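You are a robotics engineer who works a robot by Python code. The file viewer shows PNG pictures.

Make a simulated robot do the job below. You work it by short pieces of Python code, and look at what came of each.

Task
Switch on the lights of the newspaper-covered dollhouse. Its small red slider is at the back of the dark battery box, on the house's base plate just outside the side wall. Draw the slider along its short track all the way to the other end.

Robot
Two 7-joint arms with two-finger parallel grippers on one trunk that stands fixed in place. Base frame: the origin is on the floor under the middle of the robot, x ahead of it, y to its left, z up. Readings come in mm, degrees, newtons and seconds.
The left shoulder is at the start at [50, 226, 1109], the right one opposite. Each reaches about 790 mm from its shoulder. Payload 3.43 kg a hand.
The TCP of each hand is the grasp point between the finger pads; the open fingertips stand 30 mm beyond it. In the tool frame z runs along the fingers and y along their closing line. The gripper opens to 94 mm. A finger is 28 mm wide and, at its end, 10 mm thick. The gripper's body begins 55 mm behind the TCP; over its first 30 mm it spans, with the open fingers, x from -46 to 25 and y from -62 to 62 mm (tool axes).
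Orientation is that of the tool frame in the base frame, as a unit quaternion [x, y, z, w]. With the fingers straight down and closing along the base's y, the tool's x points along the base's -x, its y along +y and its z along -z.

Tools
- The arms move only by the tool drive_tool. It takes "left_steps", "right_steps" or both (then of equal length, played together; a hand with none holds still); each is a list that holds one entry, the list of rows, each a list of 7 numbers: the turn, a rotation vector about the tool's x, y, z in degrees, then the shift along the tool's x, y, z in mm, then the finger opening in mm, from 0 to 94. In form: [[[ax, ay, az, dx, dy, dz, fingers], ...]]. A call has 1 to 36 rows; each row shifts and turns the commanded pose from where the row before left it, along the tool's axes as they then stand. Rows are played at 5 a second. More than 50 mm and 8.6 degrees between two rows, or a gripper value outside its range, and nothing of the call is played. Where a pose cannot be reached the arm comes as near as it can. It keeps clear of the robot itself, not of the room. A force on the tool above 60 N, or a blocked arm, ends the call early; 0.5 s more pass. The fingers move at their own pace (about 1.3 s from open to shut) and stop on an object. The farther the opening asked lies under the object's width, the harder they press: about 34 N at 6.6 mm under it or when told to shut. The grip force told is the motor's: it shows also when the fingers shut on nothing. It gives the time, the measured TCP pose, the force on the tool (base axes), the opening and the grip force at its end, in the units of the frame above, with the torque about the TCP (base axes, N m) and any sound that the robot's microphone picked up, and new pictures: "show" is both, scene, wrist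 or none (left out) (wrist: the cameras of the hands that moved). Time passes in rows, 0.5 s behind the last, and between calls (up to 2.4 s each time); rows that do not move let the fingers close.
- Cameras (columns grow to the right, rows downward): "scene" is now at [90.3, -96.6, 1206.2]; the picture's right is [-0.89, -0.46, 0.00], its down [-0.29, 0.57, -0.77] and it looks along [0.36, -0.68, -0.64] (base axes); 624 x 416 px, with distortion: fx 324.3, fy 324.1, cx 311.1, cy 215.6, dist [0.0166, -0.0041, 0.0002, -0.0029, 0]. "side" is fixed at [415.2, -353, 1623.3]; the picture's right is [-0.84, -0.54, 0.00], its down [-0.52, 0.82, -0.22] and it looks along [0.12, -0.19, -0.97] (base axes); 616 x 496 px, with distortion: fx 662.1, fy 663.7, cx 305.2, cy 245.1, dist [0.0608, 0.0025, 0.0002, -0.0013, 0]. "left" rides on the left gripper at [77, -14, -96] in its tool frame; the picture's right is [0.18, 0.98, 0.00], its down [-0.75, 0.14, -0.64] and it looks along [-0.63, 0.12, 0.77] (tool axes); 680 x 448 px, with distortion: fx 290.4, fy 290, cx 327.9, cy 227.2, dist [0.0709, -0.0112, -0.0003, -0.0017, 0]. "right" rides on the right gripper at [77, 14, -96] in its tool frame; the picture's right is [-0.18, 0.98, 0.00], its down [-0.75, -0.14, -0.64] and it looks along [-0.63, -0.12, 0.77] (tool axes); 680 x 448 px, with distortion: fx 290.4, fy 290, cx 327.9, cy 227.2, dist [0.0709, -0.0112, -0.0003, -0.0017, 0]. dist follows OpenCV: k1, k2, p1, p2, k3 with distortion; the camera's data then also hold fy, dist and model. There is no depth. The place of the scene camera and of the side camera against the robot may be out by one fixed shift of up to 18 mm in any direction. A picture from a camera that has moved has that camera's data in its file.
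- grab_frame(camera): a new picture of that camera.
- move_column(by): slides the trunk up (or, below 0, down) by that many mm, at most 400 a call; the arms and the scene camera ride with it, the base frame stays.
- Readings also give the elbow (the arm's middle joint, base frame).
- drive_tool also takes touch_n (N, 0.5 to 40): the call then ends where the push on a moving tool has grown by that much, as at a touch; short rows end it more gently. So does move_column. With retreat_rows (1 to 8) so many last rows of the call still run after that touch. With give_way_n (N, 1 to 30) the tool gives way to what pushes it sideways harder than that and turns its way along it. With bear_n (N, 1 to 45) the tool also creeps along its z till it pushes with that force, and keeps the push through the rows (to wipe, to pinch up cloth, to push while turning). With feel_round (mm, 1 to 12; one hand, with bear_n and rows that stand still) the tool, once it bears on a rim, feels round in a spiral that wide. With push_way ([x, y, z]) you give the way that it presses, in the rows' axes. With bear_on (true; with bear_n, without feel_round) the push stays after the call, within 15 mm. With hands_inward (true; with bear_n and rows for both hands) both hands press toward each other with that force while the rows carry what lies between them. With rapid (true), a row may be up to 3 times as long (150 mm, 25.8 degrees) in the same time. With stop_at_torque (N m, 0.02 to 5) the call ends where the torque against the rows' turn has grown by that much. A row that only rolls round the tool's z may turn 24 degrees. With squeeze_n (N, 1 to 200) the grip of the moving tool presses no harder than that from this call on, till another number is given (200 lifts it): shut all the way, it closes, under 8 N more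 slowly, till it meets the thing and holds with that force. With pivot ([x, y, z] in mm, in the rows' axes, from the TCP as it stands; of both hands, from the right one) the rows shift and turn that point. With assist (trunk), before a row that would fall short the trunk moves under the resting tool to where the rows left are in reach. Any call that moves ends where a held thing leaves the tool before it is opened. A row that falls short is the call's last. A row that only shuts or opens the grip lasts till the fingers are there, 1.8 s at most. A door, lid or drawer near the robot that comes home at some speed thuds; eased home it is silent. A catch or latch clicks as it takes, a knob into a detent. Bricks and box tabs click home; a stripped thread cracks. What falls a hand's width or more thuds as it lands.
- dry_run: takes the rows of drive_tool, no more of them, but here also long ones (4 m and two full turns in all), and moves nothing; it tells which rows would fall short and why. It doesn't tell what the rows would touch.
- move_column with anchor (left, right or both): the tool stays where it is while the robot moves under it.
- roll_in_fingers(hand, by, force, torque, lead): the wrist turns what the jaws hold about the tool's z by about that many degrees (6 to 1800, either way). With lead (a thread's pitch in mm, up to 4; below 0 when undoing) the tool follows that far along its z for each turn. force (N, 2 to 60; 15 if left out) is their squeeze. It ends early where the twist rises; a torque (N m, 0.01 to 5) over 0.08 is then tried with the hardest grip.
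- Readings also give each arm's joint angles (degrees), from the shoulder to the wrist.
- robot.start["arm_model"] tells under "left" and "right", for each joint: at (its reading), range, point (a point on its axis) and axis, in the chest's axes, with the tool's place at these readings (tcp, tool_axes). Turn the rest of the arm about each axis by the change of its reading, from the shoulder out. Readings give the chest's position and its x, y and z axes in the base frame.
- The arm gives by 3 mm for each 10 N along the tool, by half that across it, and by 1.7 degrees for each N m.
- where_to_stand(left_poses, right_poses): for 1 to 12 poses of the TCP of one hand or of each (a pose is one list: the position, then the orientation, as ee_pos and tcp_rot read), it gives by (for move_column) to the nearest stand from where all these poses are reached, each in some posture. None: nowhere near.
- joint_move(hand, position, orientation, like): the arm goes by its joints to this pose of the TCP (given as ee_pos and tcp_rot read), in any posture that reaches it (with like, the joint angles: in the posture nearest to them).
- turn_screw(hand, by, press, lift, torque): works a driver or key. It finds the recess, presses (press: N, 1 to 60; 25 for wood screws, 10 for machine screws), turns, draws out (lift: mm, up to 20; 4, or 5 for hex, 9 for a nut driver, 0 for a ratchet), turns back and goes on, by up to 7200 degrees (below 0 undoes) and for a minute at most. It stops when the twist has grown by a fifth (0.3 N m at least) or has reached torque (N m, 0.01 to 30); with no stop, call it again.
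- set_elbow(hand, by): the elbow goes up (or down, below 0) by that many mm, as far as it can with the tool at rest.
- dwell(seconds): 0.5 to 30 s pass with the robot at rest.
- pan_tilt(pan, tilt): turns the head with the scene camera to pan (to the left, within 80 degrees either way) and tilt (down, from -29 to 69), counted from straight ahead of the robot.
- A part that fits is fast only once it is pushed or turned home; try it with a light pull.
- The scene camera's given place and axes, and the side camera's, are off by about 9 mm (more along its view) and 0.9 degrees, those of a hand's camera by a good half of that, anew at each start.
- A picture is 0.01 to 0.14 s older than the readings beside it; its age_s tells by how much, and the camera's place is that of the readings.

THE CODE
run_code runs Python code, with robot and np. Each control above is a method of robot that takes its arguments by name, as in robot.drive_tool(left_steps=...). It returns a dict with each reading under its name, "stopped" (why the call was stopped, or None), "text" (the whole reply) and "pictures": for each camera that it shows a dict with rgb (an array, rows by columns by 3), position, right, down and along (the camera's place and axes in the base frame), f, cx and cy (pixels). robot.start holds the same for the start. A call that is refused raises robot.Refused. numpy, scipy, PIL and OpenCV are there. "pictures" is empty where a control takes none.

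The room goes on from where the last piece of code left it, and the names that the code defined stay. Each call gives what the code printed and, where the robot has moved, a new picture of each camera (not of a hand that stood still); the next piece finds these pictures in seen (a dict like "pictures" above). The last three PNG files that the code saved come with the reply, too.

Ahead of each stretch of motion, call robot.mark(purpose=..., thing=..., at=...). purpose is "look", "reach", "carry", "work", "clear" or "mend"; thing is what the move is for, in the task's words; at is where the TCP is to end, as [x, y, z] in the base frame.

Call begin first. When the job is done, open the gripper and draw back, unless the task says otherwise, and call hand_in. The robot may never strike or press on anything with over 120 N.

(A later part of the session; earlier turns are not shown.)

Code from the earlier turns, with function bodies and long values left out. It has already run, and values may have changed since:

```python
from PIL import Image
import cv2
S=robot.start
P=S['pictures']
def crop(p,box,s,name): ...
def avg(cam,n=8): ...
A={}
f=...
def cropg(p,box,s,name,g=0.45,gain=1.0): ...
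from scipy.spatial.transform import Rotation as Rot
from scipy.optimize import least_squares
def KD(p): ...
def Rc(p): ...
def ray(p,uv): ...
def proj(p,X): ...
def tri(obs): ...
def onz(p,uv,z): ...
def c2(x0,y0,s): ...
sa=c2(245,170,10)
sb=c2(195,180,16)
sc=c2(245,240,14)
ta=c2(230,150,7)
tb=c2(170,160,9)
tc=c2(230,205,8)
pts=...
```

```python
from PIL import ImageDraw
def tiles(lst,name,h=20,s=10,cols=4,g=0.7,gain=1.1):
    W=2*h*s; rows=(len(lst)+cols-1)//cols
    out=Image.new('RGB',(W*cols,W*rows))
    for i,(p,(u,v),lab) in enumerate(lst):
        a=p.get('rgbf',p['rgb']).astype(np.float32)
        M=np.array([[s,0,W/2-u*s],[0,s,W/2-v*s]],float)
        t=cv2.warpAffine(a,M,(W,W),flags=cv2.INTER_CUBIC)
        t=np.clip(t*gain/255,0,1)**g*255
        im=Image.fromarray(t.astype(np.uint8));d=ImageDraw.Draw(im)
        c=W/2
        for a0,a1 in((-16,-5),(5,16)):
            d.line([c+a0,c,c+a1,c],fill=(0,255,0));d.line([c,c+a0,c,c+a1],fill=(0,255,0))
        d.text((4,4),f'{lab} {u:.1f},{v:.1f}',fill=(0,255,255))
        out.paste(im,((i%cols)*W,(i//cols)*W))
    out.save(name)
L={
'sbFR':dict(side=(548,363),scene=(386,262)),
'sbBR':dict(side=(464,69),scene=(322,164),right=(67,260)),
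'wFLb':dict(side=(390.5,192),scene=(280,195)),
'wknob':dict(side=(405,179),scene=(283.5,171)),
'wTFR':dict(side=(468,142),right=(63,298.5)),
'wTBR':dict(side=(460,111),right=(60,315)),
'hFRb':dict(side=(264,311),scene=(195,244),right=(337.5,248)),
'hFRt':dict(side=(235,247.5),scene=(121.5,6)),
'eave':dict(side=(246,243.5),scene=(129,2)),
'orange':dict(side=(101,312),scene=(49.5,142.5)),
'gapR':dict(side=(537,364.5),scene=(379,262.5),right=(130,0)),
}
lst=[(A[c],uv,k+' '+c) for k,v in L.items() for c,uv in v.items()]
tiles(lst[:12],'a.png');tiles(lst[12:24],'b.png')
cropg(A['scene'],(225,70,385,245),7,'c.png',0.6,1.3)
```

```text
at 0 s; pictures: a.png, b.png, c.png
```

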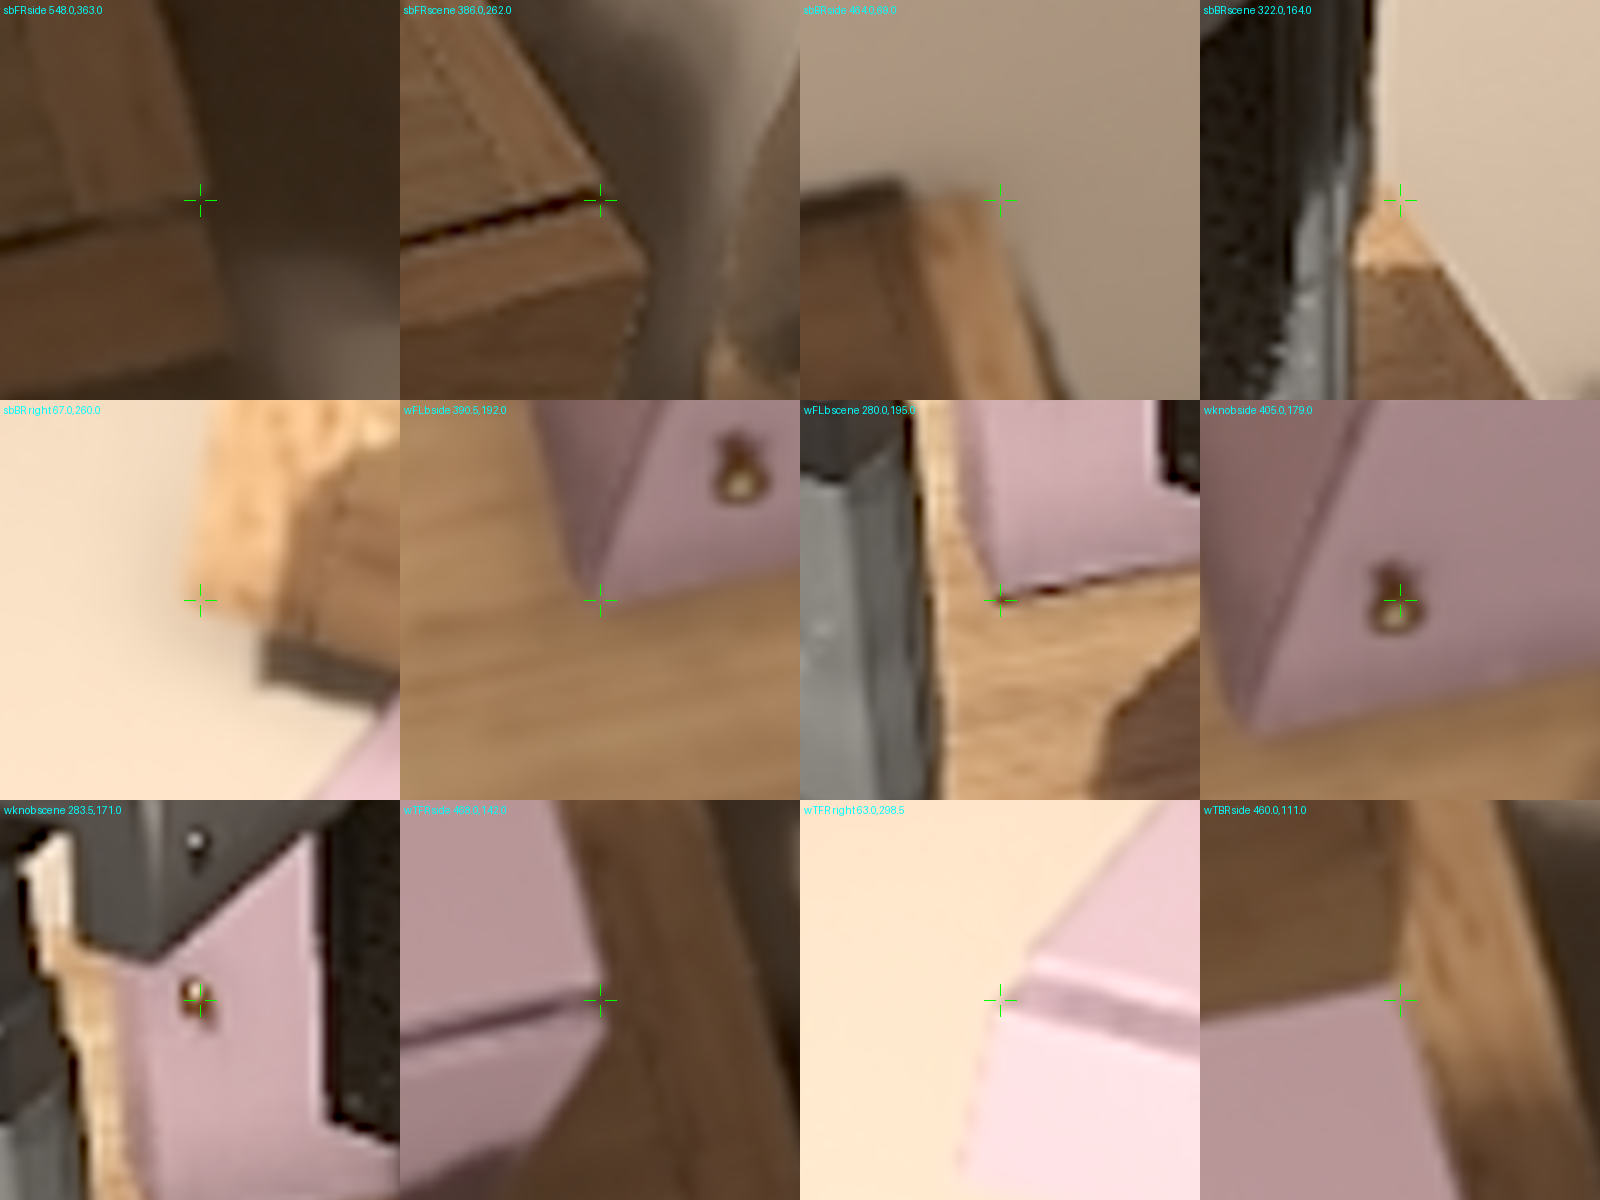

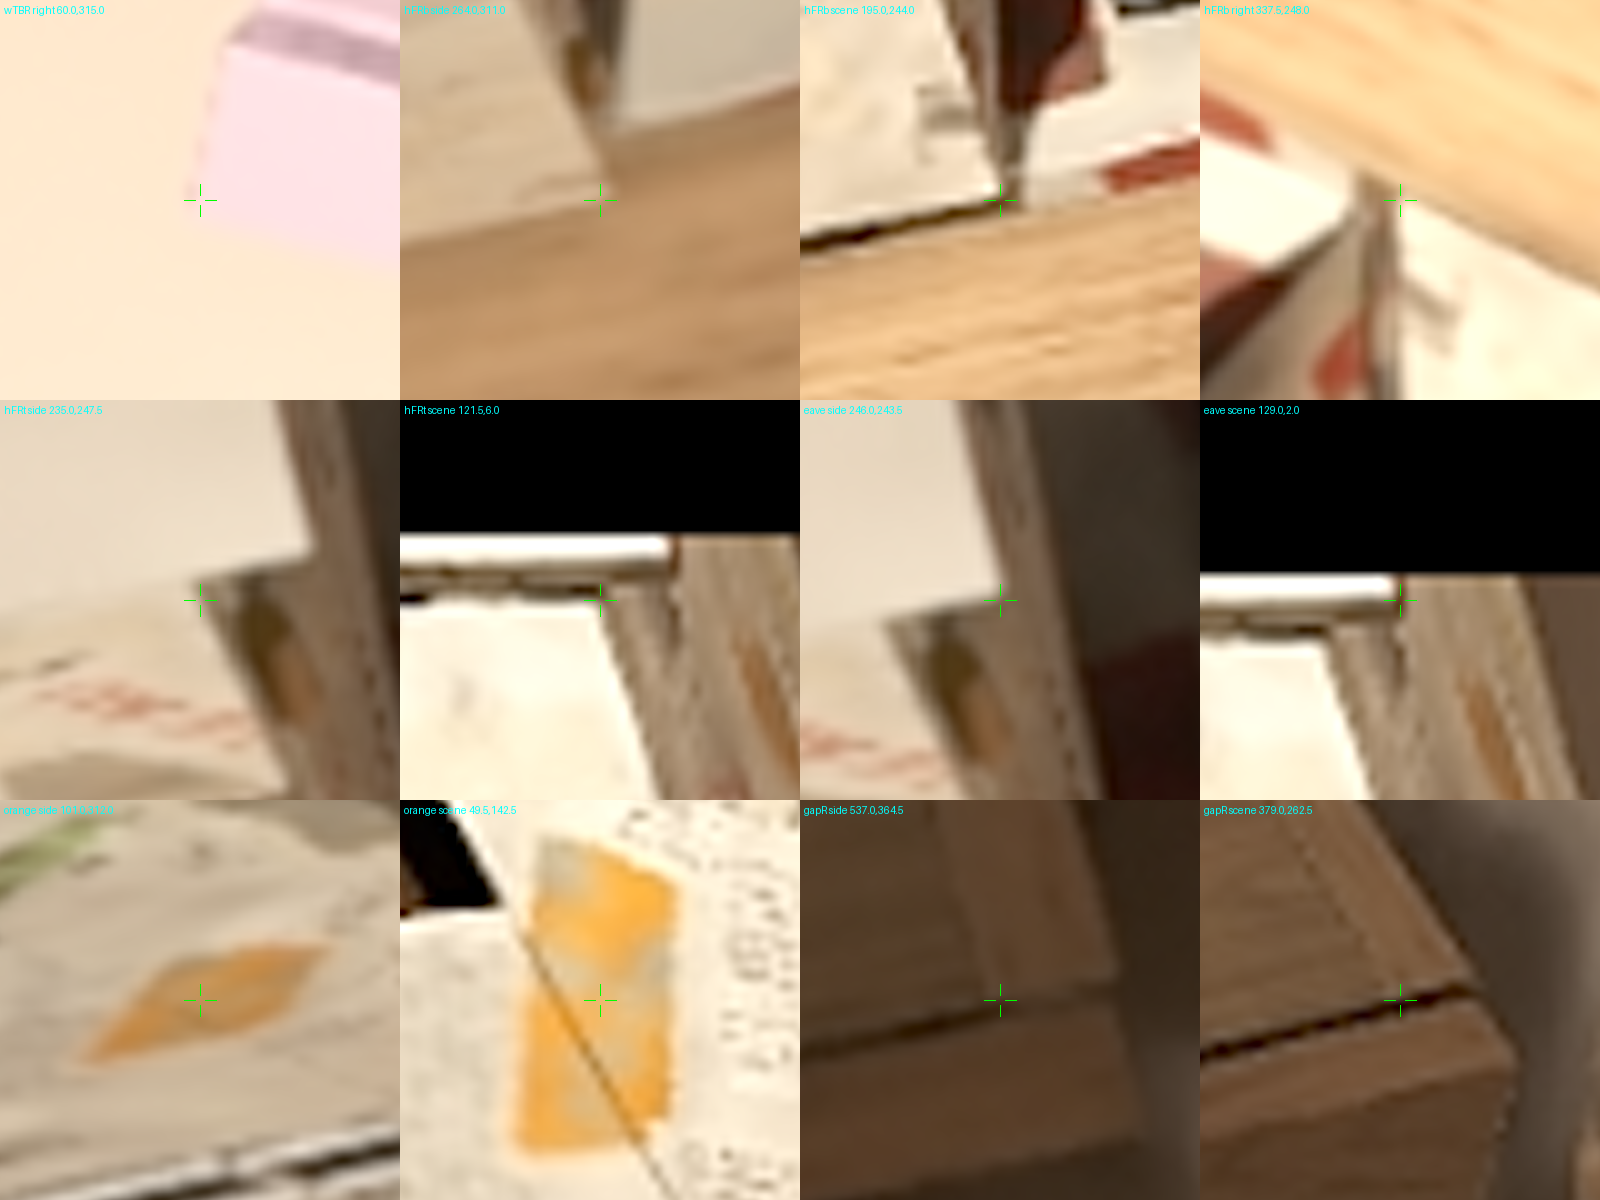

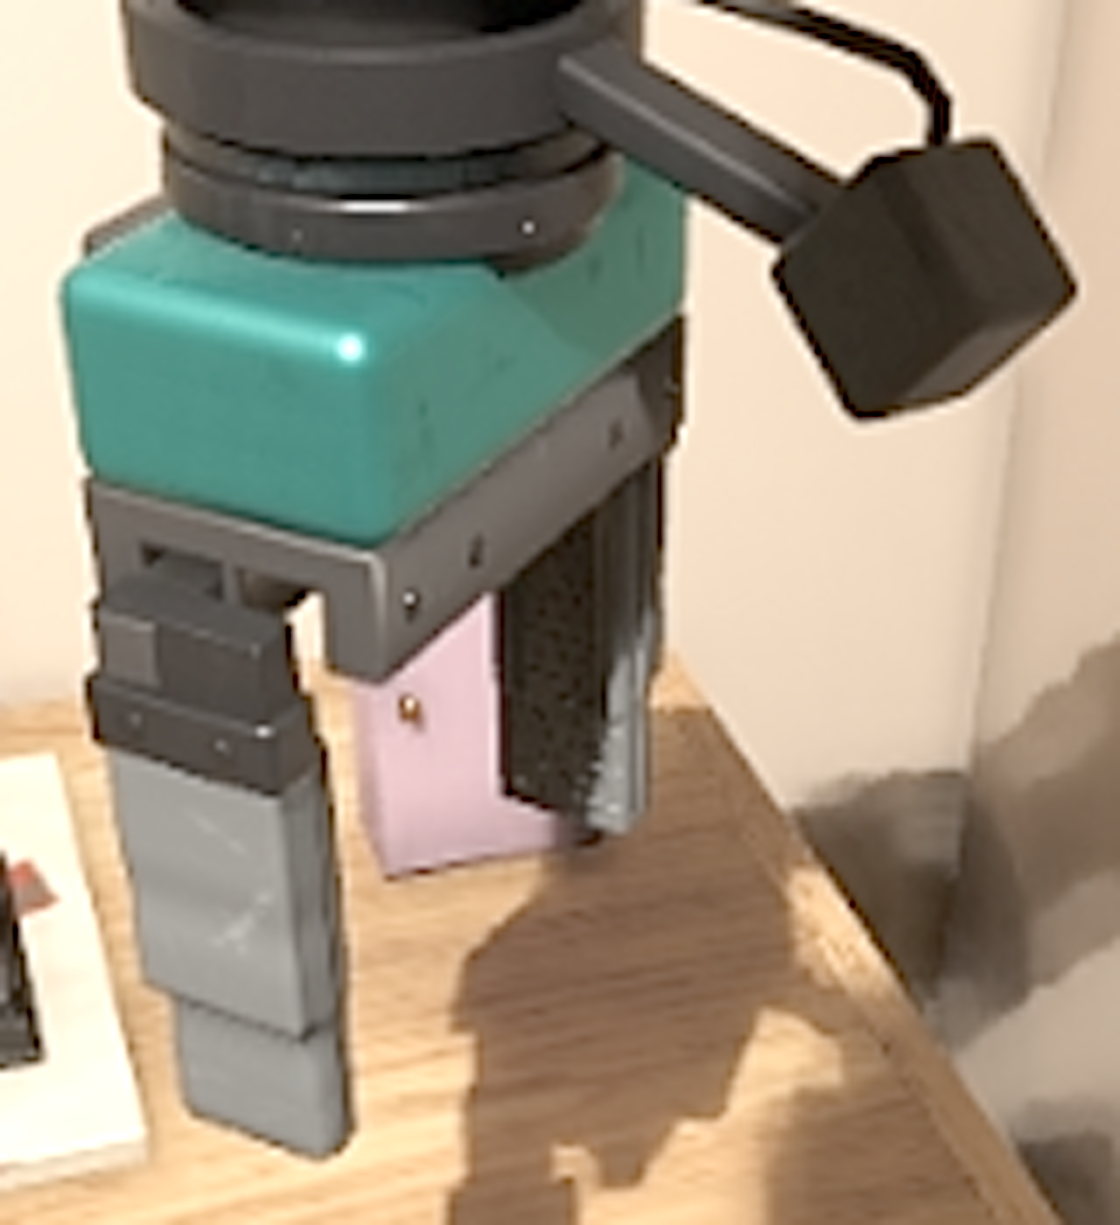

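```python
L={
'sbFR':dict(side=(551.8,378),scene=(390.7,268.3)),
'sbBR':dict(side=(462.5,67.5),right=(65.3,260)),
'sbBR2':dict(side=(454,66.5),right=(72.8,268.3)),
'wFLb':dict(side=(389.8,192.5),scene=(280,195)),
'wknob':dict(side=(404.6,180),scene=(283.1,170.7)),
'wTFR':dict(side=(468,140.5),right=(63,298.5)),
'wTBR':dict(side=(459.7,109),right=(58.5,316.8)),
'hFRb':dict(side=(265.5,310.5),scene=(195.3,243.5),right=(337.5,248)),
'eave':dict(side=(246.5,243),scene=(128.5,1.5)),
'or1':dict(side=(88.5,318.3),scene=(41,158.3)),
'or2':dict(side=(114.8,306.3),scene=(57.5,131)),
}
L.update(pts)
sd=c2(225,70,7); r2=c2(0,0,2)
# fingertip corners: (sx, sy, outer)
F=[('scene',(-1,1,1),sd(186,1115)),('scene',(1,1,1),sd(325,1162)),('scene',(1,1,0),sd(356,1140)),('scene',(-1,-1,0),sd(503,792)),('scene',(1,-1,1),sd(645,820)),
('right',(1,-1,0),r2(472,361)),('right',(-1,-1,0),r2(511,442)),('right',(1,-1,1),r2(441,365)),('right',(1,1,0),r2(863,291)),('right',(-1,1,0),r2(860,392)),('right',(1,1,1),r2(909,284))]
Rt0=Rot.from_quat(S['right_tcp_rot']).as_matrix();pt0=np.array(S['right_ee_pos'])
cams=['side','scene','right'];names=list(L)
def corr(p,x):
    q=dict(p);R0=Rc(p);R=R0@Rot.from_rotvec(np.radians(x[3:6])).as_matrix()
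    q['position']=np.array(p['position'])+R0@x[:3];q['right'],q['down'],q['along']=R.T;return q
X0=np.array([tri([(A[c],uv) for c,uv in L[k].items()])[0] for k in names])
def res(x):
    C={c:corr(A[c],x[6*i:6*i+6]) for i,c in enumerate(cams)}
    w,t=x[18:20];X=x[20:].reshape(-1,3);r=[]
    for k,Xi in zip(names,X):
        for c,uv in L[k].items(): r+=list((proj(C[c],Xi)[0]-uv)/0.5)
    for c,(sx,sy,o),uv in F:
        r+=list((proj(C[c],pt0+Rt0@np.array([sx*w,sy*(47+o*t),30]))[0]-uv)/1.0)
    r+=list(x[0:3]/9)+list(x[3:6]/.6)+list(x[6:9]/9)+list(x[9:12]/.6)+list(x[12:15]/3)+list(x[15:18]/.35)+[(w-13)/2,(t-10)/2]
    D=dict(zip(names,X))
    r+=[(D['plateFR'][2]-D['plateBR'][2])/1,(D['plateFR'][2]-D['patch'][2])/1,(D['sbBR'][2]-D['wFLb'][2])/2,(D['sbBR'][2]-D['sbFR'][2])/3]
    return np.array(r)
sol=least_squares(res,np.r_[np.zeros(18),13,10,X0.ravel()],loss='soft_l1')
x=sol.x;print(x[:18].reshape(3,6).round(2),x[18:20],sol.cost)
cov=np.linalg.inv(sol.jac.T@sol.jac);sdv=np.sqrt(np.diag(cov))
D=dict(zip(names,x[20:].reshape(-1,3)))
for i,k in enumerate(names):print(k,D[k].round(1),sdv[20+3*i:23+3*i].round(1))
print(res(x).round(1))
CX={c:x[6*i:6*i+6] for i,c in enumerate(cams)}
C={c:corr(A[c],CX[c]) for c in cams}
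```

```text
[[ 11.49  -6.81   1.88  -0.44  -0.08  -0.49]
 [  3.85 -15.33  18.45   0.16   0.3   -0.31]
 [  0.23  -1.08   0.46  -0.02  -0.52  -0.05]] [13.46720214  9.11590421] 15.388684295759187
sbFR [ 150.6 -556.1  738.2] [1.9 3.4 4.5]
sbBR [ 466.9 -872.8  739.7] [4.2 6.9 4.8]
sbBR2 [ 477.7 -861.3  750. ] [4.3 6.8 4.9]
wFLb [ 457.3 -655.8  740.9] [3.6 4.1 4.8]
wknob [ 445.9 -656.5  813.3] [3.4 4.  3.9]
wTFR [ 405.3 -713.3  883.3] [3.1 4.7 3. ]
wTBR [ 433.6 -741.8  884. ] [3.4 5.  3. ]
hFRb [ 509.7 -424.8  753.6] [3.8 2.  4.1]
eave [ 502.4 -430.8 1152.7] [4.3 2.7 2.2]
or1 [ 626.1 -310.   968.9] [5.4 2.2 2.6]
or2 [ 600.2 -335.1 1005.9] [5.1 2.1 2.3]
knob [ 580.9 -558.   766.6] [4.8 3.2 4.2]
plus [ 557.5 -528.6  773.1] [4.4 2.9 4. ]
minus [ 542.6 -542.4  774. ] [4.3 2.9 4. ]
three [ 542.5 -518.2  773.8] [4.3 2.7 4. ]
V [ 534.  -527.5  774.1] [4.2 2.8 4. ]
plateFR [ 446.8 -501.7  749.4] [3.2 2.5 4.3]
deckBR [ 573.1 -593.   752.8] [4.8 3.6 4.4]
boxFRbot [ 493.  -513.6  751.8] [3.7 2.6 4.2]
boxFLbot [ 528.2 -479.   750.4] [4.1 2.4 4.2]
patch [ 541.3 -583.   749.9] [4.4 3.4 4.3]
plateBR [ 601.1 -657.3  749.2] [5.2 4.3 4.4]
[ 0.2  0.1 -0.4 -0.1  0.3  0.   0.2  0.2 -0.6  0.1 -0.5 -0.2 -0.2 -0.1
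  0.4  0.5  0.2 -0.  -0.4  0.1  0.1 -0.   0.1  0.  -0.2  0.  -0.2 -0.1
 -0.1 -0.   0.  -0.3  0.1 -0.3  0.  -0.  -0.1  0.  -0.   0.   0.1 -0.
  0.1 -0.1 -0.2  0.   0.4 -0.2 -0.3  0.1  0.3  0.   0.1 -0.1  0.2 -0.1
  0.4 -0.1 -0.1  0.1  0.  -0.  -0.1 -0.   0.1  0.1 -0.2  0.5 -0.3  0.3
  0.2 -0.3  0.1 -0.2  0.7 -0.1  0.   0.5 -0.2  1.  -1.   1.  -0.5  0.3
  0.   0.1 -0.9  0.  -0.2  0.1  0.3  0.2 -0.2  0.2 -0.  -0.2  0.4 -0.
  0.4  0.1  0.3 -0.7 -0.3 -0.3  0.9 -1.2 -0.2  0.2  0.4 -0.9 -0.  -0.2
  0.2  0.7  0.2 -1.1 -0.4  0.9  0.2 -1.1  0.8 -0.8  0.4  0.4 -1.2  0.
  0.7  0.6  0.  -0.8 -0.9  0.2  1.3 -0.8  0.2 -0.7 -0.1 -0.8  0.4 -1.7
  2.1  0.3  0.5 -0.5  0.1 -0.4  0.2 -0.  -1.5 -0.1  0.2 -0.4  0.3 -0.4
 -0.6  0.5]
at 0 s; pictures: none, as the robot has not moved
```

```python
ang=np.radians(-45.1)
V=np.array([np.cos(ang),np.sin(ang),0]);U=np.array([V[1],-V[0],0]);Z=np.array([0,0,1.])
H=np.stack([U,V,Z]) # base->house (u away from wall, v to the back)
print(U,V,np.linalg.det(H))
for k in names: print(k,(H@D[k]).round(1))
print('wall base')
for c,uv in [('side',ta(80,232)),('side',ta(165,700)),('side',ta(243,1080)),('scene',tb(205,213)),('scene',tb(213,305)),('scene',tb(225,690)),('right',tc(820,365)),('right',tc(640,550)),('right',tc(415,752))]:
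    print(c,(H@onz(C[c],uv,749.5)).round(1))
print('knob top corners')
for uv in [sa(252,240),sa(350,222),sa(372,325),sa(272,342)]: print((H@onz(C['side'],uv,766.6)).round(1))
print('deck',[(H@onz(C['side'],uv,753)).round(1) for uv in [sa(148,205),sa(507,130)]])
print('compartment back',[(H@onz(C['side'],uv,z)).round(1) for uv,z in [(sa(230,475),768),(sa(550,410),768),(sa(268,500),774),(sa(535,450),774)]])
for a,b in [(sd(275,795),r2(1138,505)),(sd(268,733),r2(1197,572)),(sd(258,645),r2(1252,670)),(sd(303,1040),r2(980,345)),(sd(380,685),r2(1072,546)),(sd(378,560),r2(1205,720))]:
    X,r=tri([(C['scene'],a),(C['right'],b)]);print('grip',(Rt0.T@(X-pt0)).round(1),r)
cropg(A['side'],(200,90,345,320),5,'a.png',0.5,1.6)
cropg(A['right'],(410,130,640,390),5,'b.png',0.55,1.4)
```

```text
[-0.70833984 -0.70587157  0.        ] [ 0.70587157 -0.70833984  0.        ] 1.0
sbFR [285.9 500.2 738.2]
sbBR [285.3 947.8 739.7]
sbBR2 [269.6 947.2 750. ]
wFLb [139.  787.3 740.9]
wknob [147.5 779.8 813.3]
wTFR [216.4 791.4 883.3]
wTBR [216.5 831.5 884. ]
hFRb [-61.2 660.7 753.6]
eave [ -51.8  659.8 1152.7]
or1 [-224.7  661.5  968.9]
or2 [-188.6  661.  1005.9]
knob [-17.6 805.3 766.6]
plus [-21.8 767.9 773.1]
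minus [ -1.5 767.2 774. ]
three [-18.5 750.  773.8]
V [ -5.9 750.5 774.1]
plateFR [ 37.7 670.7 749.4]
deckBR [ 12.7 824.6 752.8]
boxFRbot [ 13.3 711.8 751.8]
boxFLbot [-36.1 712.1 750.4]
patch [ 28.1 795.  749.9]
plateBR [ 38.2 889.9 749.2]
wall base
side [-60.  841.  749.5]
side [-61.6 745.2 749.5]
side [-61.1 670.2 749.5]
scene [-60.6 888.4 749.5]
scene [-60.  842.6 749.5]
scene [-62.5 687.2 749.5]
right [-59.3 673.2 749.5]
right [-59.1 741.9 749.5]
right [-53.2 833.2 749.5]
knob top corners
[-24.4 812.3 766.6]
[-11.  812.1 766.6]
[-11.  797.4 766.6]
[-24.6 797.8 766.6]
deck [array([-37.3, 824.4, 753. ]), array([ 13. , 824.7, 753. ])]
compartment back [array([-33.7, 780.6, 768. ]), array([  9.9, 780.5, 768. ]), array([-29.5, 774.5, 774. ]), array([  6.5, 773.9, 774. ])]
grip [ 14.8  60.8 -42.7] [0.7, 0.7]
grip [ 14.6  60.9 -52.7] [0.5, 0.5]
grip [ 13.2  58.9 -64. ] [1.1, 1.1]
grip [14.  59.8  0.8] [0.1, 0.1]
grip [ 23.   46.  -54.3] [0.8, 0.8]
grip [ 23.8  45.7 -72.9] [0.9, 0.9]
at 0 s; pictures: a.png, b.png
```

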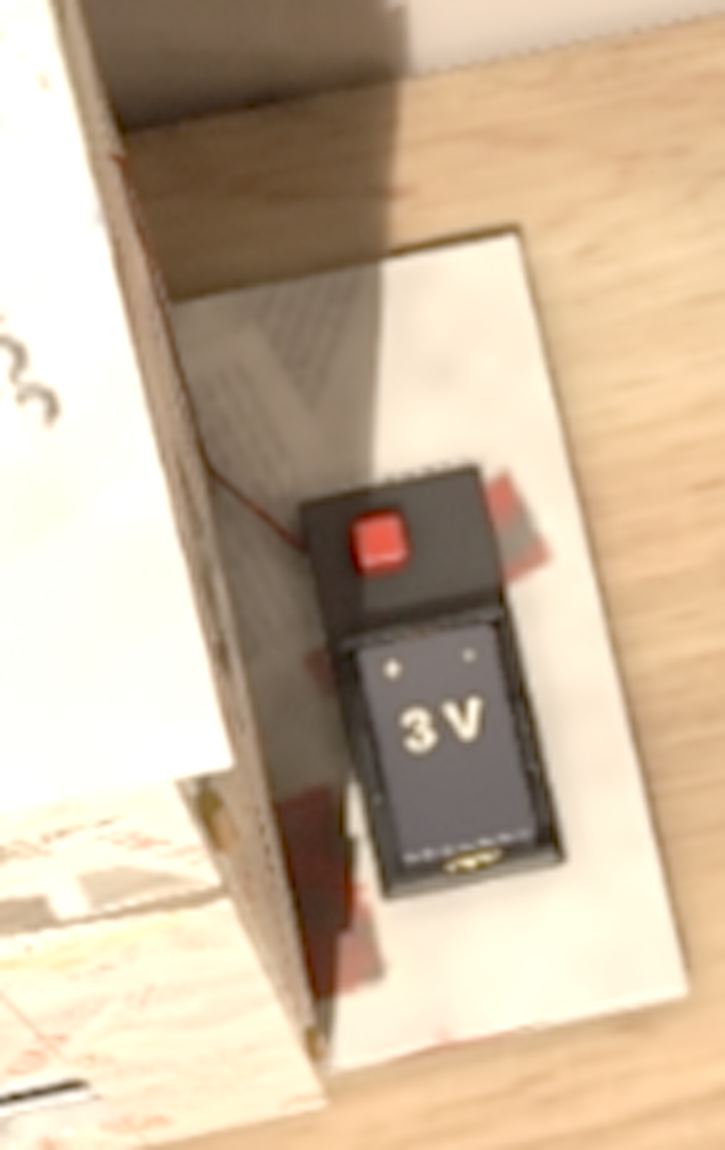

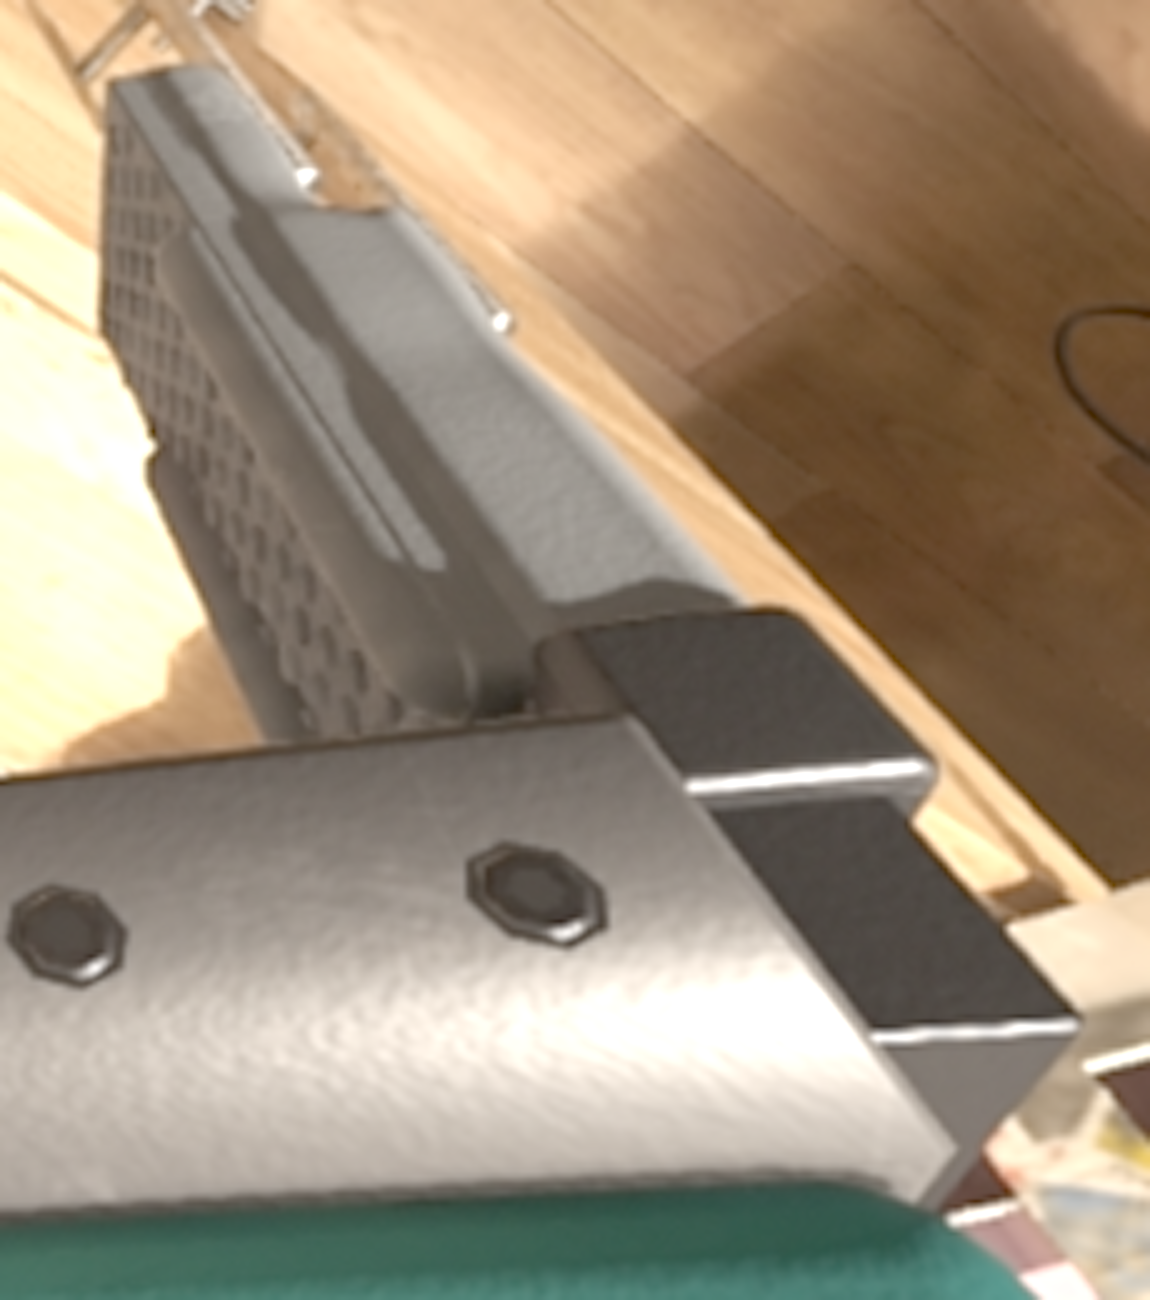

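```python
from scipy.spatial.transform import Slerp
def toolR(pitch):
    t=np.radians(pitch);z=np.sin(t)*V-np.cos(t)*Z;y=-U;return np.stack([np.cross(y,z),y,z],1)
def rows_from(p,R,poses,op=94):
    rows=[]
    for q,Q in poses:
        rv=np.degrees(Rot.from_matrix(R.T@Q).as_rotvec());d=R.T@(q-p)
        rows.append([float(a) for a in (*rv,*d,op)]);p,R=q,Q
    return rows
CORN=np.array([13.5,47,30.]) # lowest inner corner of the wall-side finger
def tcp_for(cuvz,R): return H.T@np.array(cuvz,float)-R@CORN
def approach(pitch,n=15):
    R1=toolR(pitch);p1=tcp_for((-28,792,795),R1)
    ctrl=p1+H.T@np.array([6,-70,95.])
    sl=Slerp([0,1],Rot.from_matrix([Rt0,R1]));out=[]
    for i in range(1,n+1):
        t=i/n;s=t*t*(3-2*t);s=0.75*s+0.25*t
        tr=min(1,t/0.8);sr=tr*tr*(3-2*tr)
        out.append(((1-s)**2*pt0+2*s*(1-s)*ctrl+s*s*p1,sl(sr).as_matrix()))
    return out
for pitch in (20,25,30):
    R1=toolR(pitch)
    ps=approach(pitch)+[(tcp_for((-30,801,757),R1),R1),(tcp_for((-10,801,757),R1),R1)]
    rows=rows_from(pt0,Rt0,ps)
    print(pitch,max(np.linalg.norm(r[3:6]) for r in rows),max(np.linalg.norm(r[:3]) for r in rows),'wrist dist',np.linalg.norm(ps[-2][0]-190*R1[:,2]-np.array([50,-226,1109.6])))
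    print(robot.dry_run(right_steps=[rows])['text'])
for q,Q in approach(25):
    box=np.array([[x,y,z] for x in(-46,25) for y in(-62,62) for z in(-85,-55)]+[[x,y,30] for x in(-14,14) for y in(-57,57)])
    W=(H@(q[:,None]+Q@box.T)).T
    print((H@q).round(0),W.min(0).round(0),W.max(0).round(0))
```

```text
20 39.10242959203429 6.083558087061891 wrist dist 571.263225157744
every row is in reach
25 39.1024295920343 6.346617541133919 wrist dist 555.6353602901156
every row is in reach
30 39.10242959203427 6.653985679453337 wrist dist 541.2621007171797
every row is in reach
[ 80. 479. 987.] [  4. 417. 957.] [ 143.  555. 1072.]
[ 76. 500. 981.] [ -1. 438. 950.] [ 139.  574. 1068.]
[ 69. 528. 973.] [ -7. 465. 941.] [ 135.  599. 1062.]
[ 62. 560. 963.] [-13. 495. 929.] [ 131.  626. 1054.]
[ 55. 593. 951.] [-19. 529. 917.] [ 125.  654. 1045.]
[ 48. 627. 938.] [-25. 563. 903.] [ 118.  680. 1033.]
[ 41. 660. 923.] [-29. 596. 888.] [ 111.  705. 1020.]
[ 35. 690. 909.] [-33. 627. 874.] [ 104.  727. 1006.]
[ 30. 716. 893.] [-36. 655. 859.] [ 97. 747. 991.]
[ 26. 738. 879.] [-38. 678. 845.] [ 91. 766. 976.]
[ 23. 756. 864.] [-39. 698. 831.] [ 86. 783. 961.]
[ 21. 771. 852.] [-41. 712. 819.] [ 83. 796. 948.]
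[ 20. 781. 841.] [-42. 722. 808.] [ 82. 806. 937.]
[ 19. 788. 833.] [-43. 729. 800.] [ 81. 813. 929.]
[ 19. 792. 828.] [-43. 733. 795.] [ 81. 817. 924.]
at 0 s; pictures: scene, side
```

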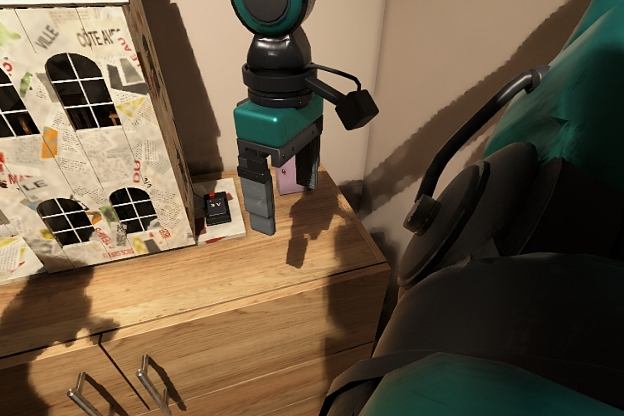

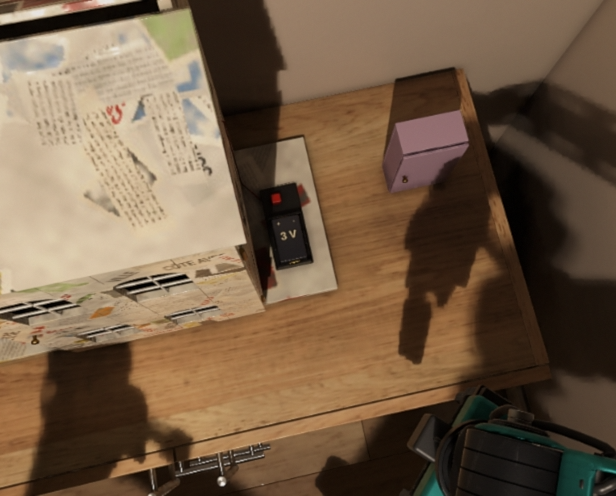

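```python
PITCH=22
R1=toolR(PITCH)
ps=approach(PITCH)
robot.mark(purpose='reach',thing='red slider of the battery box',at=[float(a) for a in tcp_for((-29,801,757),R1)])
r=robot.drive_tool(right_steps=[rows_from(pt0,Rt0,ps)])
print(r['text']);cmd=ps[-1];r1=r
print(cmd[0],Rot.from_matrix(cmd[1]).as_quat())
B={c:avg(c,6)[0] for c in ['right','side','scene']}
cropg(B['right'],(240,90,560,330),4,'a.png',0.5,1.6)
```

```text
t: 4.1
left_ee_pos: [474.5, -36.2, 974.2]
left_tcp_rot: [-0.001, 1.0, -0.001, 0.0]
left_force: [0.4, -1.0, 0.1]
left_ft_torque: [-0.02, 0.0, -0.01]
left_opening: 93.9
left_finger_force: 0.0
left_joint angles: [89.5, 4.0, -78.4, 74.0, 86.3, -101.0, 69.6]
left_elbow: [351.8, 229.2, 1110.8]
right_ee_pos: [546.0, -574.7, 829.1]
right_tcp_rot: [0.374, 0.908, -0.075, 0.175]
right_force: [0.4, 0.0, 0.5]
right_ft_torque: [0.02, 0.02, 0.0]
right_opening: 94.1
right_finger_force: 0.0
right_joint angles: [47.7, 50.3, -27.7, 55.7, 41.3, -77.7, 34.6]
right_elbow: [208.7, -453.5, 986.3]
right joints allow a turn about the tool's z of: [180.0, -210.0]
trunk travel left (down, up): [-136.0, 130.0]
chest position: [-0.5, -0.2, 1109.5]
chest axes: [[1.0, 0.0, 0.0], [0.0, 1.0, 0.0], [0.0, 0.0, 1.0]]
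head pan, tilt: [-62.5, 39.7]
[ 546.4944845  -575.32252514  827.87270465] [ 0.37644374  0.9065771  -0.07317325  0.17622074]
at 4 s; pictures: scene, right, side, a.png
```

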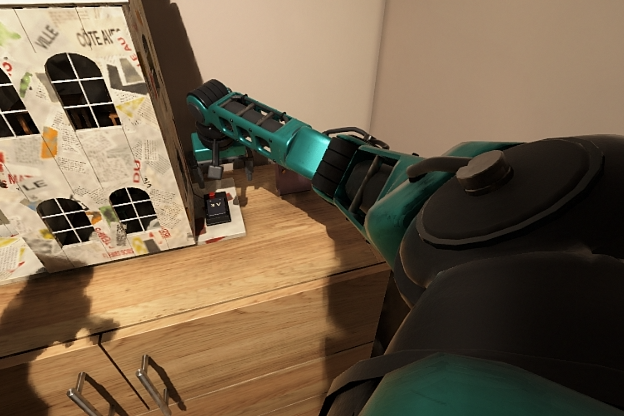

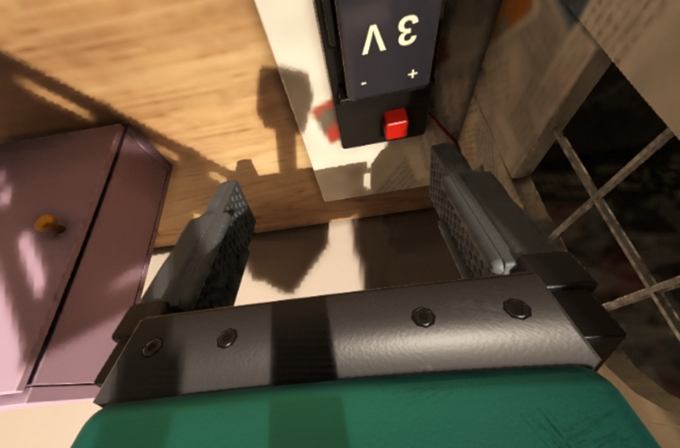

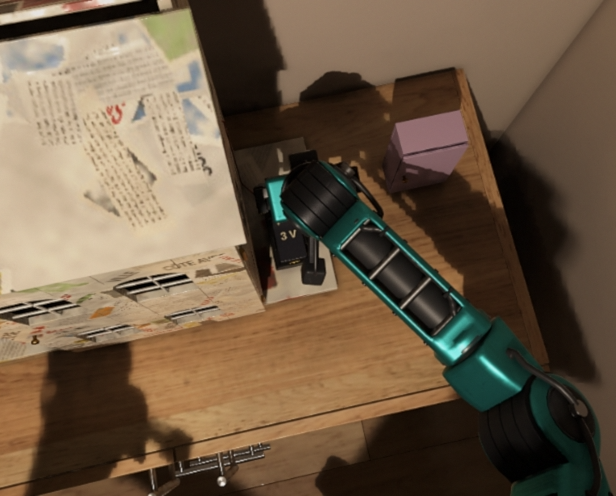

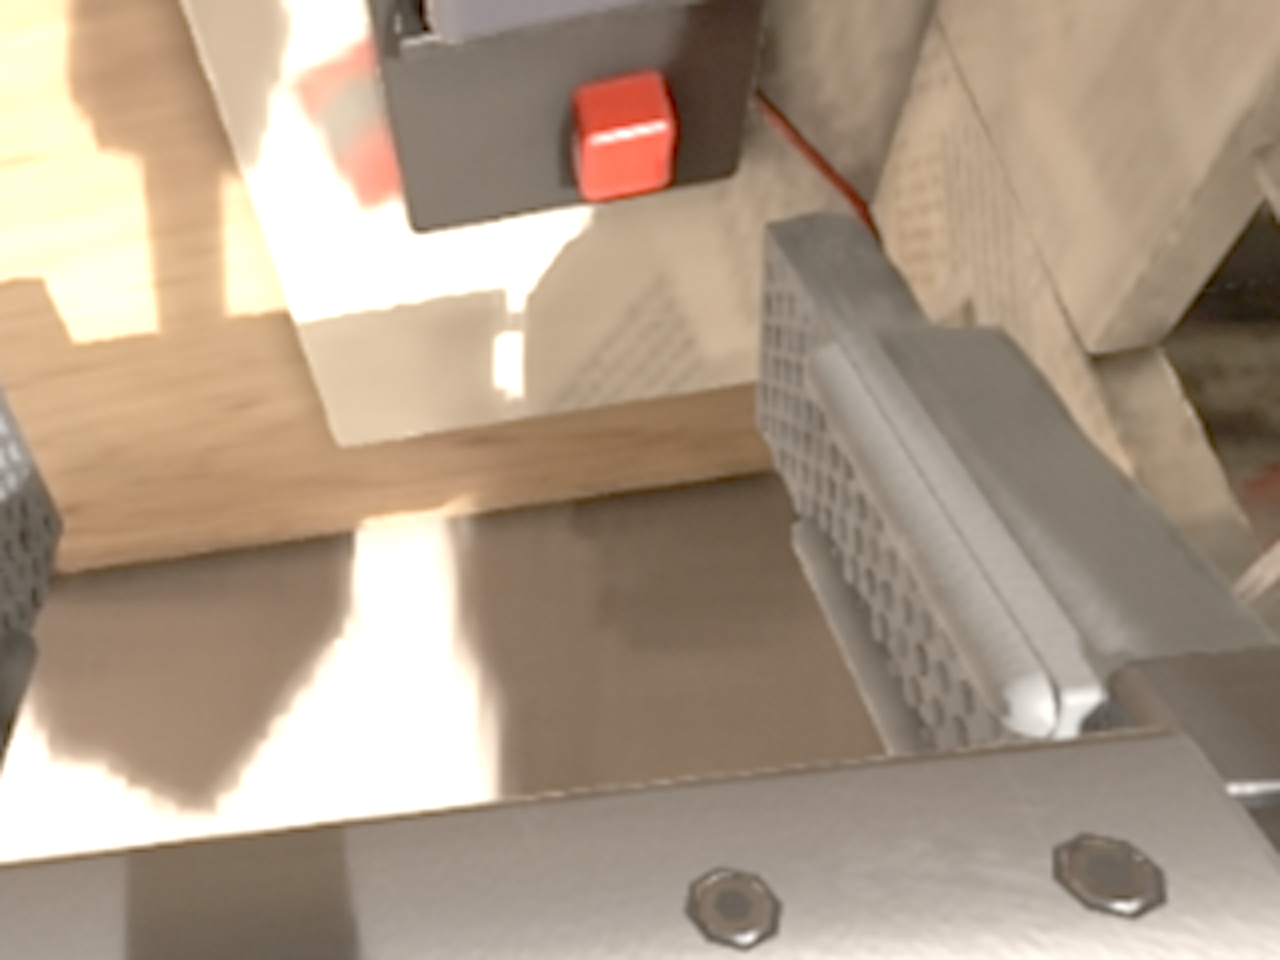

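```python
se=c2(240,90,4)
N={'knob':se(626,163),'plus':(412.5,73.5),'minus':(363.5,83),'deckBR':se(415,232),'plateBR':se(340,446),'patch':se(291,82),'wknob':(45,222),'wFLb':(124,124)}
tiles([(B['right'],uv,k) for k,uv in N.items()],'a.png')
cropg(B['right'],(320,60,450,160),10,'b.png',0.5,2.5)
Cb=corr(B['right'],CX['right'])
for k,uv in N.items(): print(k,np.round(uv,1),proj(Cb,D[k]).round(1))
print(B['right']['position'])
```

```text
knob [396.1 130.4] [[399.2 122.3]]
plus [412.5  73.5] [[416.7  59.5]]
minus [363.5  83. ] [[366.7  70. ]]
deckBR [343.4 147.6] [[345.2 139.5]]
plateBR [324.6 201.1] [[324.2 197.5]]
patch [312.4 110.1] [[310.6 101.1]]
wknob [ 45 222] [[ 37.9 216.1]]
wFLb [124 124] [[117.3 112.1]]
[ 479.6 -492.8  889.5]
at 4 s; pictures: a.png, b.png
```

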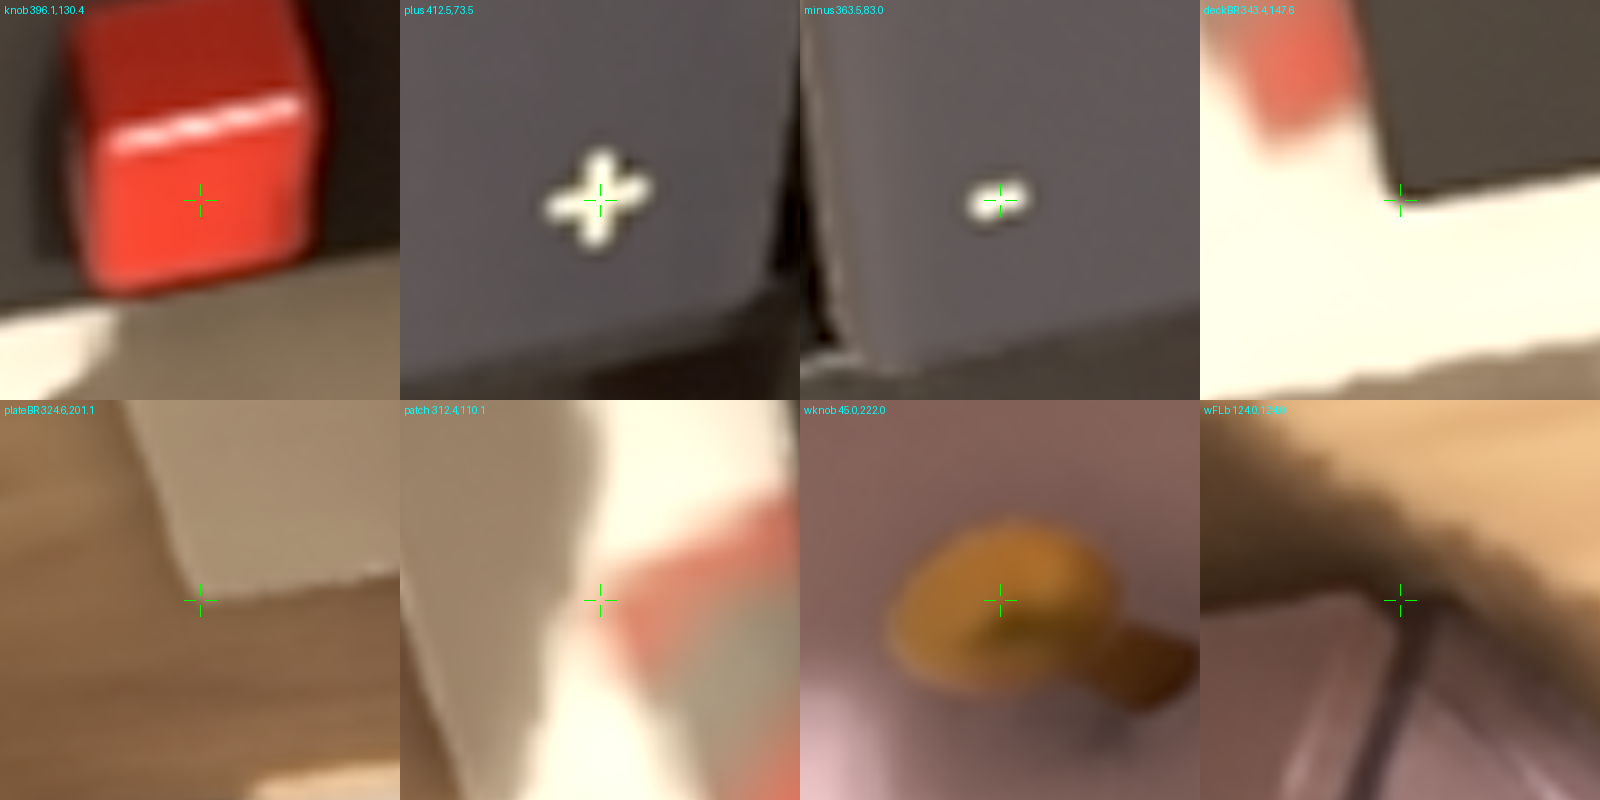

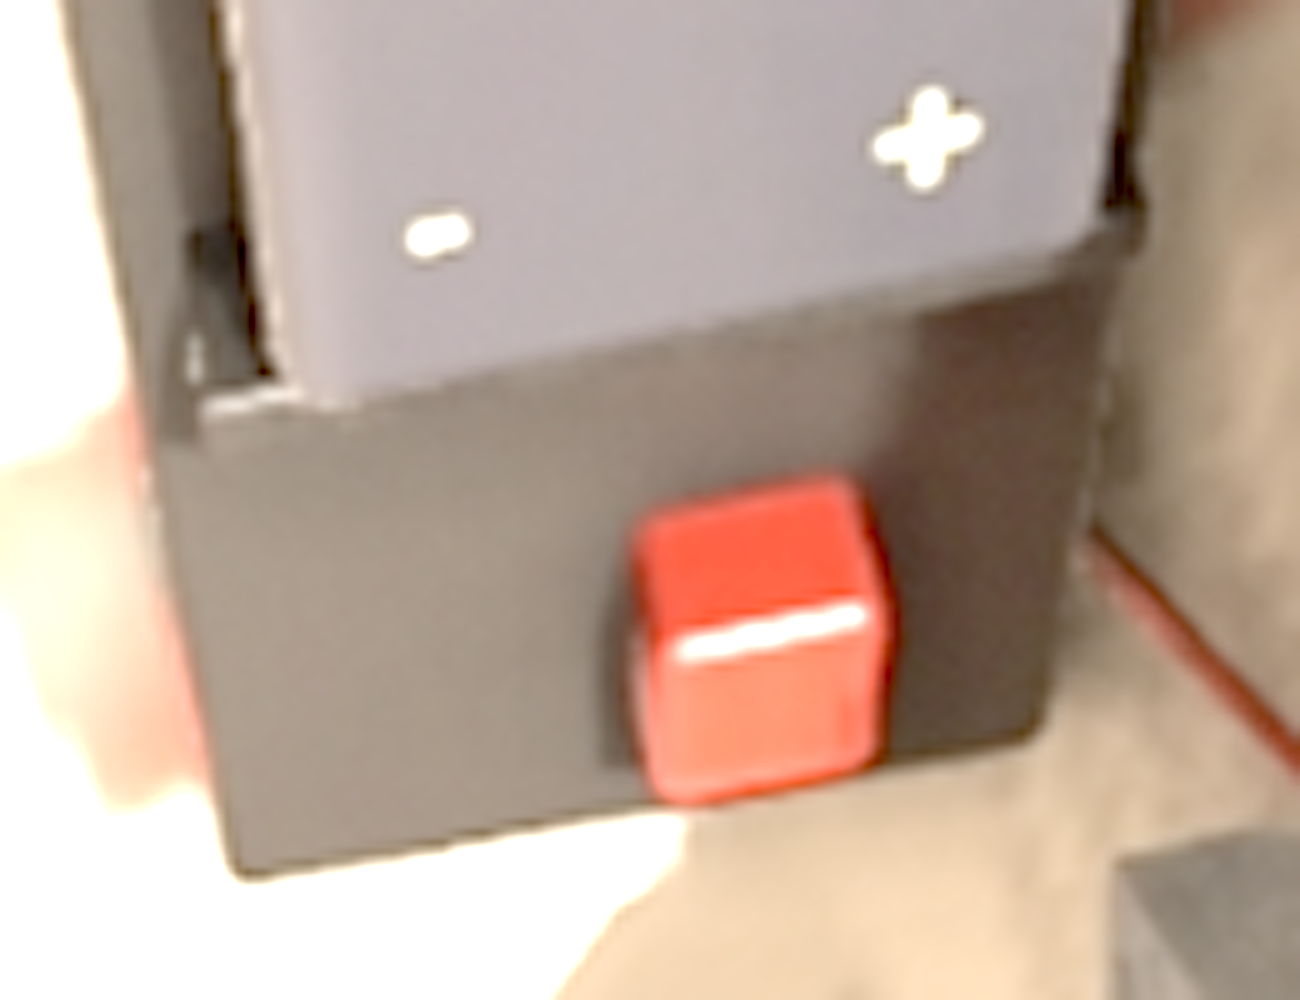

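```python
N={'knob':(396.2,130.2),'plus':(412.3,73.3),'minus':(363.2,83.1),'deckBR':(342.6,148.2),'plateBR':(324.2,201.2),'patch':(311.2,108.8),'wknob':(45.2,222.6),'wFLb':(119.5,123)}
def res2(x):
    r=list(res(x[:-6]))
    Cb=corr(corr(B['right'],x[12:18]),x[-6:]);Dd=dict(zip(names,x[20:-6].reshape(-1,3)))
    for k,uv in N.items(): r+=list((proj(Cb,Dd[k])[0]-uv)/(0.7 if k[0]!='w' else 1.5))
    r+=list(x[-6:-3]/0.7)+list(x[-3:]/0.15)
    return np.array(r)
sol2=least_squares(res2,np.r_[sol.x,np.zeros(6)],loss='soft_l1');x=sol2.x
print(x[:18].reshape(3,6).round(2),x[18:20],x[-6:].round(2),sol2.cost)
sdv=np.sqrt(np.diag(np.linalg.inv(sol2.jac.T@sol2.jac)))
D2=dict(zip(names,x[20:-6].reshape(-1,3)))
for i,k in enumerate(names):print(k,(H@D2[k]).round(1),sdv[20+3*i:23+3*i].round(1))
print(res2(x)[-22:].round(1))
CX2={c:x[6*i:6*i+6] for i,c in enumerate(cams)}
C2={c:corr(A[c],CX2[c]) for c in cams};Cb=corr(corr(B['right'],CX2['right']),x[-6:])
sf=c2(320,60,10);zk=D2['knob'][2];zd=D2['deckBR'][2]
print('knob top',[(H@onz(Cb,sf(*a),zk)).round(1) for a in [(650,655),(893,605),(880,768),(660,808)]])
def onplane(p,uv,ax,val):
    o,d=ray(p,uv);o=H@o;d=H@d;return o+d*(val-o[ax])/d[ax]
vf=(H@onz(Cb,sf(770,625),zk))[1]
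print('knob base',[onplane(Cb,sf(*a),1,vf).round(1) for a in [(632,520),(855,473)]])
print('deck',[(H@onz(Cb,sf(*a),zd)).round(1) for a in [(235,885),(1045,742),(600,770),(600,620)]])
print('compartment rim',[(H@tri([(Cb,sf(*a)),(C2['side'],b)])[0]).round(1) for a,b in [((203,415),sa(550,415)),((1145,240),sa(228,480))]])
Rm=Rot.from_quat(r1['right_tcp_rot']).as_matrix();pm=np.array(r1['right_ee_pos'])
print('corner now',(H@(pm+Rm@CORN)).round(1),proj(Cb,pm+Rm@CORN),sf(1115,862))
```

```text
[[  8.9   -7.21  -4.02  -0.17   0.1   -0.22]
 [  2.82 -12.69  16.56   0.57   0.47  -0.26]
 [  1.63  -1.81   0.13  -0.29  -1.02  -0.08]] [13.51924685  9.25015938] [ 0.07 -0.4  -0.16  0.05  0.01 -0.  ] 20.86247365776334
sbFR [287.8 501.4 738.4] [1.5 1.9 2.8]
sbBR [289.8 952.3 741.7] [1.7 2.8 2.5]
sbBR2 [273.8 951.7 752.2] [1.8 2.8 2.8]
wFLb [141.3 791.1 743. ] [1.1 1.6 2. ]
wknob [150.  783.8 813.5] [1.  1.4 1.4]
wTFR [219.3 794.8 884.5] [1.3 1.8 1.7]
wTBR [219.5 835.2 885.7] [1.4 1.9 1.7]
hFRb [-60.9 665.1 752.3] [1.5 1.  2.1]
eave [ -52.7  662.6 1154.4] [2.8 2.2 1.6]
or1 [-226.7  666.   968.2] [2.8 1.5 2.3]
or2 [-190.5  665.2 1005.7] [2.7 1.6 2.1]
knob [-16.4 810.6 766.1] [1.6 1.3 1.9]
plus [-20.8 773.  773. ] [1.5 1.1 1.9]
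minus [-1.000e-01  7.720e+02  7.739e+02] [1.4 1.2 1.9]
three [-17.5 754.8 773.3] [1.5 1.2 2. ]
V [ -4.8 755.3 773.8] [1.5 1.3 2. ]
plateFR [ 38.8 674.6 748.6] [1.2 1.2 1.9]
deckBR [ 14.9 829.6 753.8] [1.5 1.5 2. ]
boxFRbot [ 14.4 716.2 751. ] [1.4 1.2 2. ]
boxFLbot [-35.3 716.8 749.5] [1.5 1.2 2.1]
patch [ 29.2 800.1 749. ] [1.3 1.4 1.9]
plateBR [ 40.3 896.1 748.4] [1.6 1.8 1.9]
[ 0.   0.3 -0.1 -0.2  0.2 -0.1  0.8 -0.7 -0.2  0.1 -0.7  0.4  0.1  0.3
  0.3 -0.7  0.1 -0.6 -0.2  0.3  0.1 -0. ]
knob top [array([-10. , 805.1, 766.1]), array([-22.8, 804.9, 766.1]), array([-22.8, 816.7, 766.1]), array([-10.5, 816.7, 766.1])]
knob base [array([-10.4, 804.6, 756.5]), array([-22.4, 804.6, 756.3])]
deck [array([ 15. , 829.9, 753.8]), array([-35.7, 830.1, 753.8]), array([ -8.6, 825.6, 753.8]), array([ -8.8, 813.7, 753.8])]
compartment rim [array([ 11.4, 785.4, 765.4]), array([-32.9, 785.5, 766.4])]
corner now [-27.9 791.  796. ] [[435.201545   141.45724603]] (431.05, 145.75)
at 4 s; pictures: none, as the robot has not moved
```

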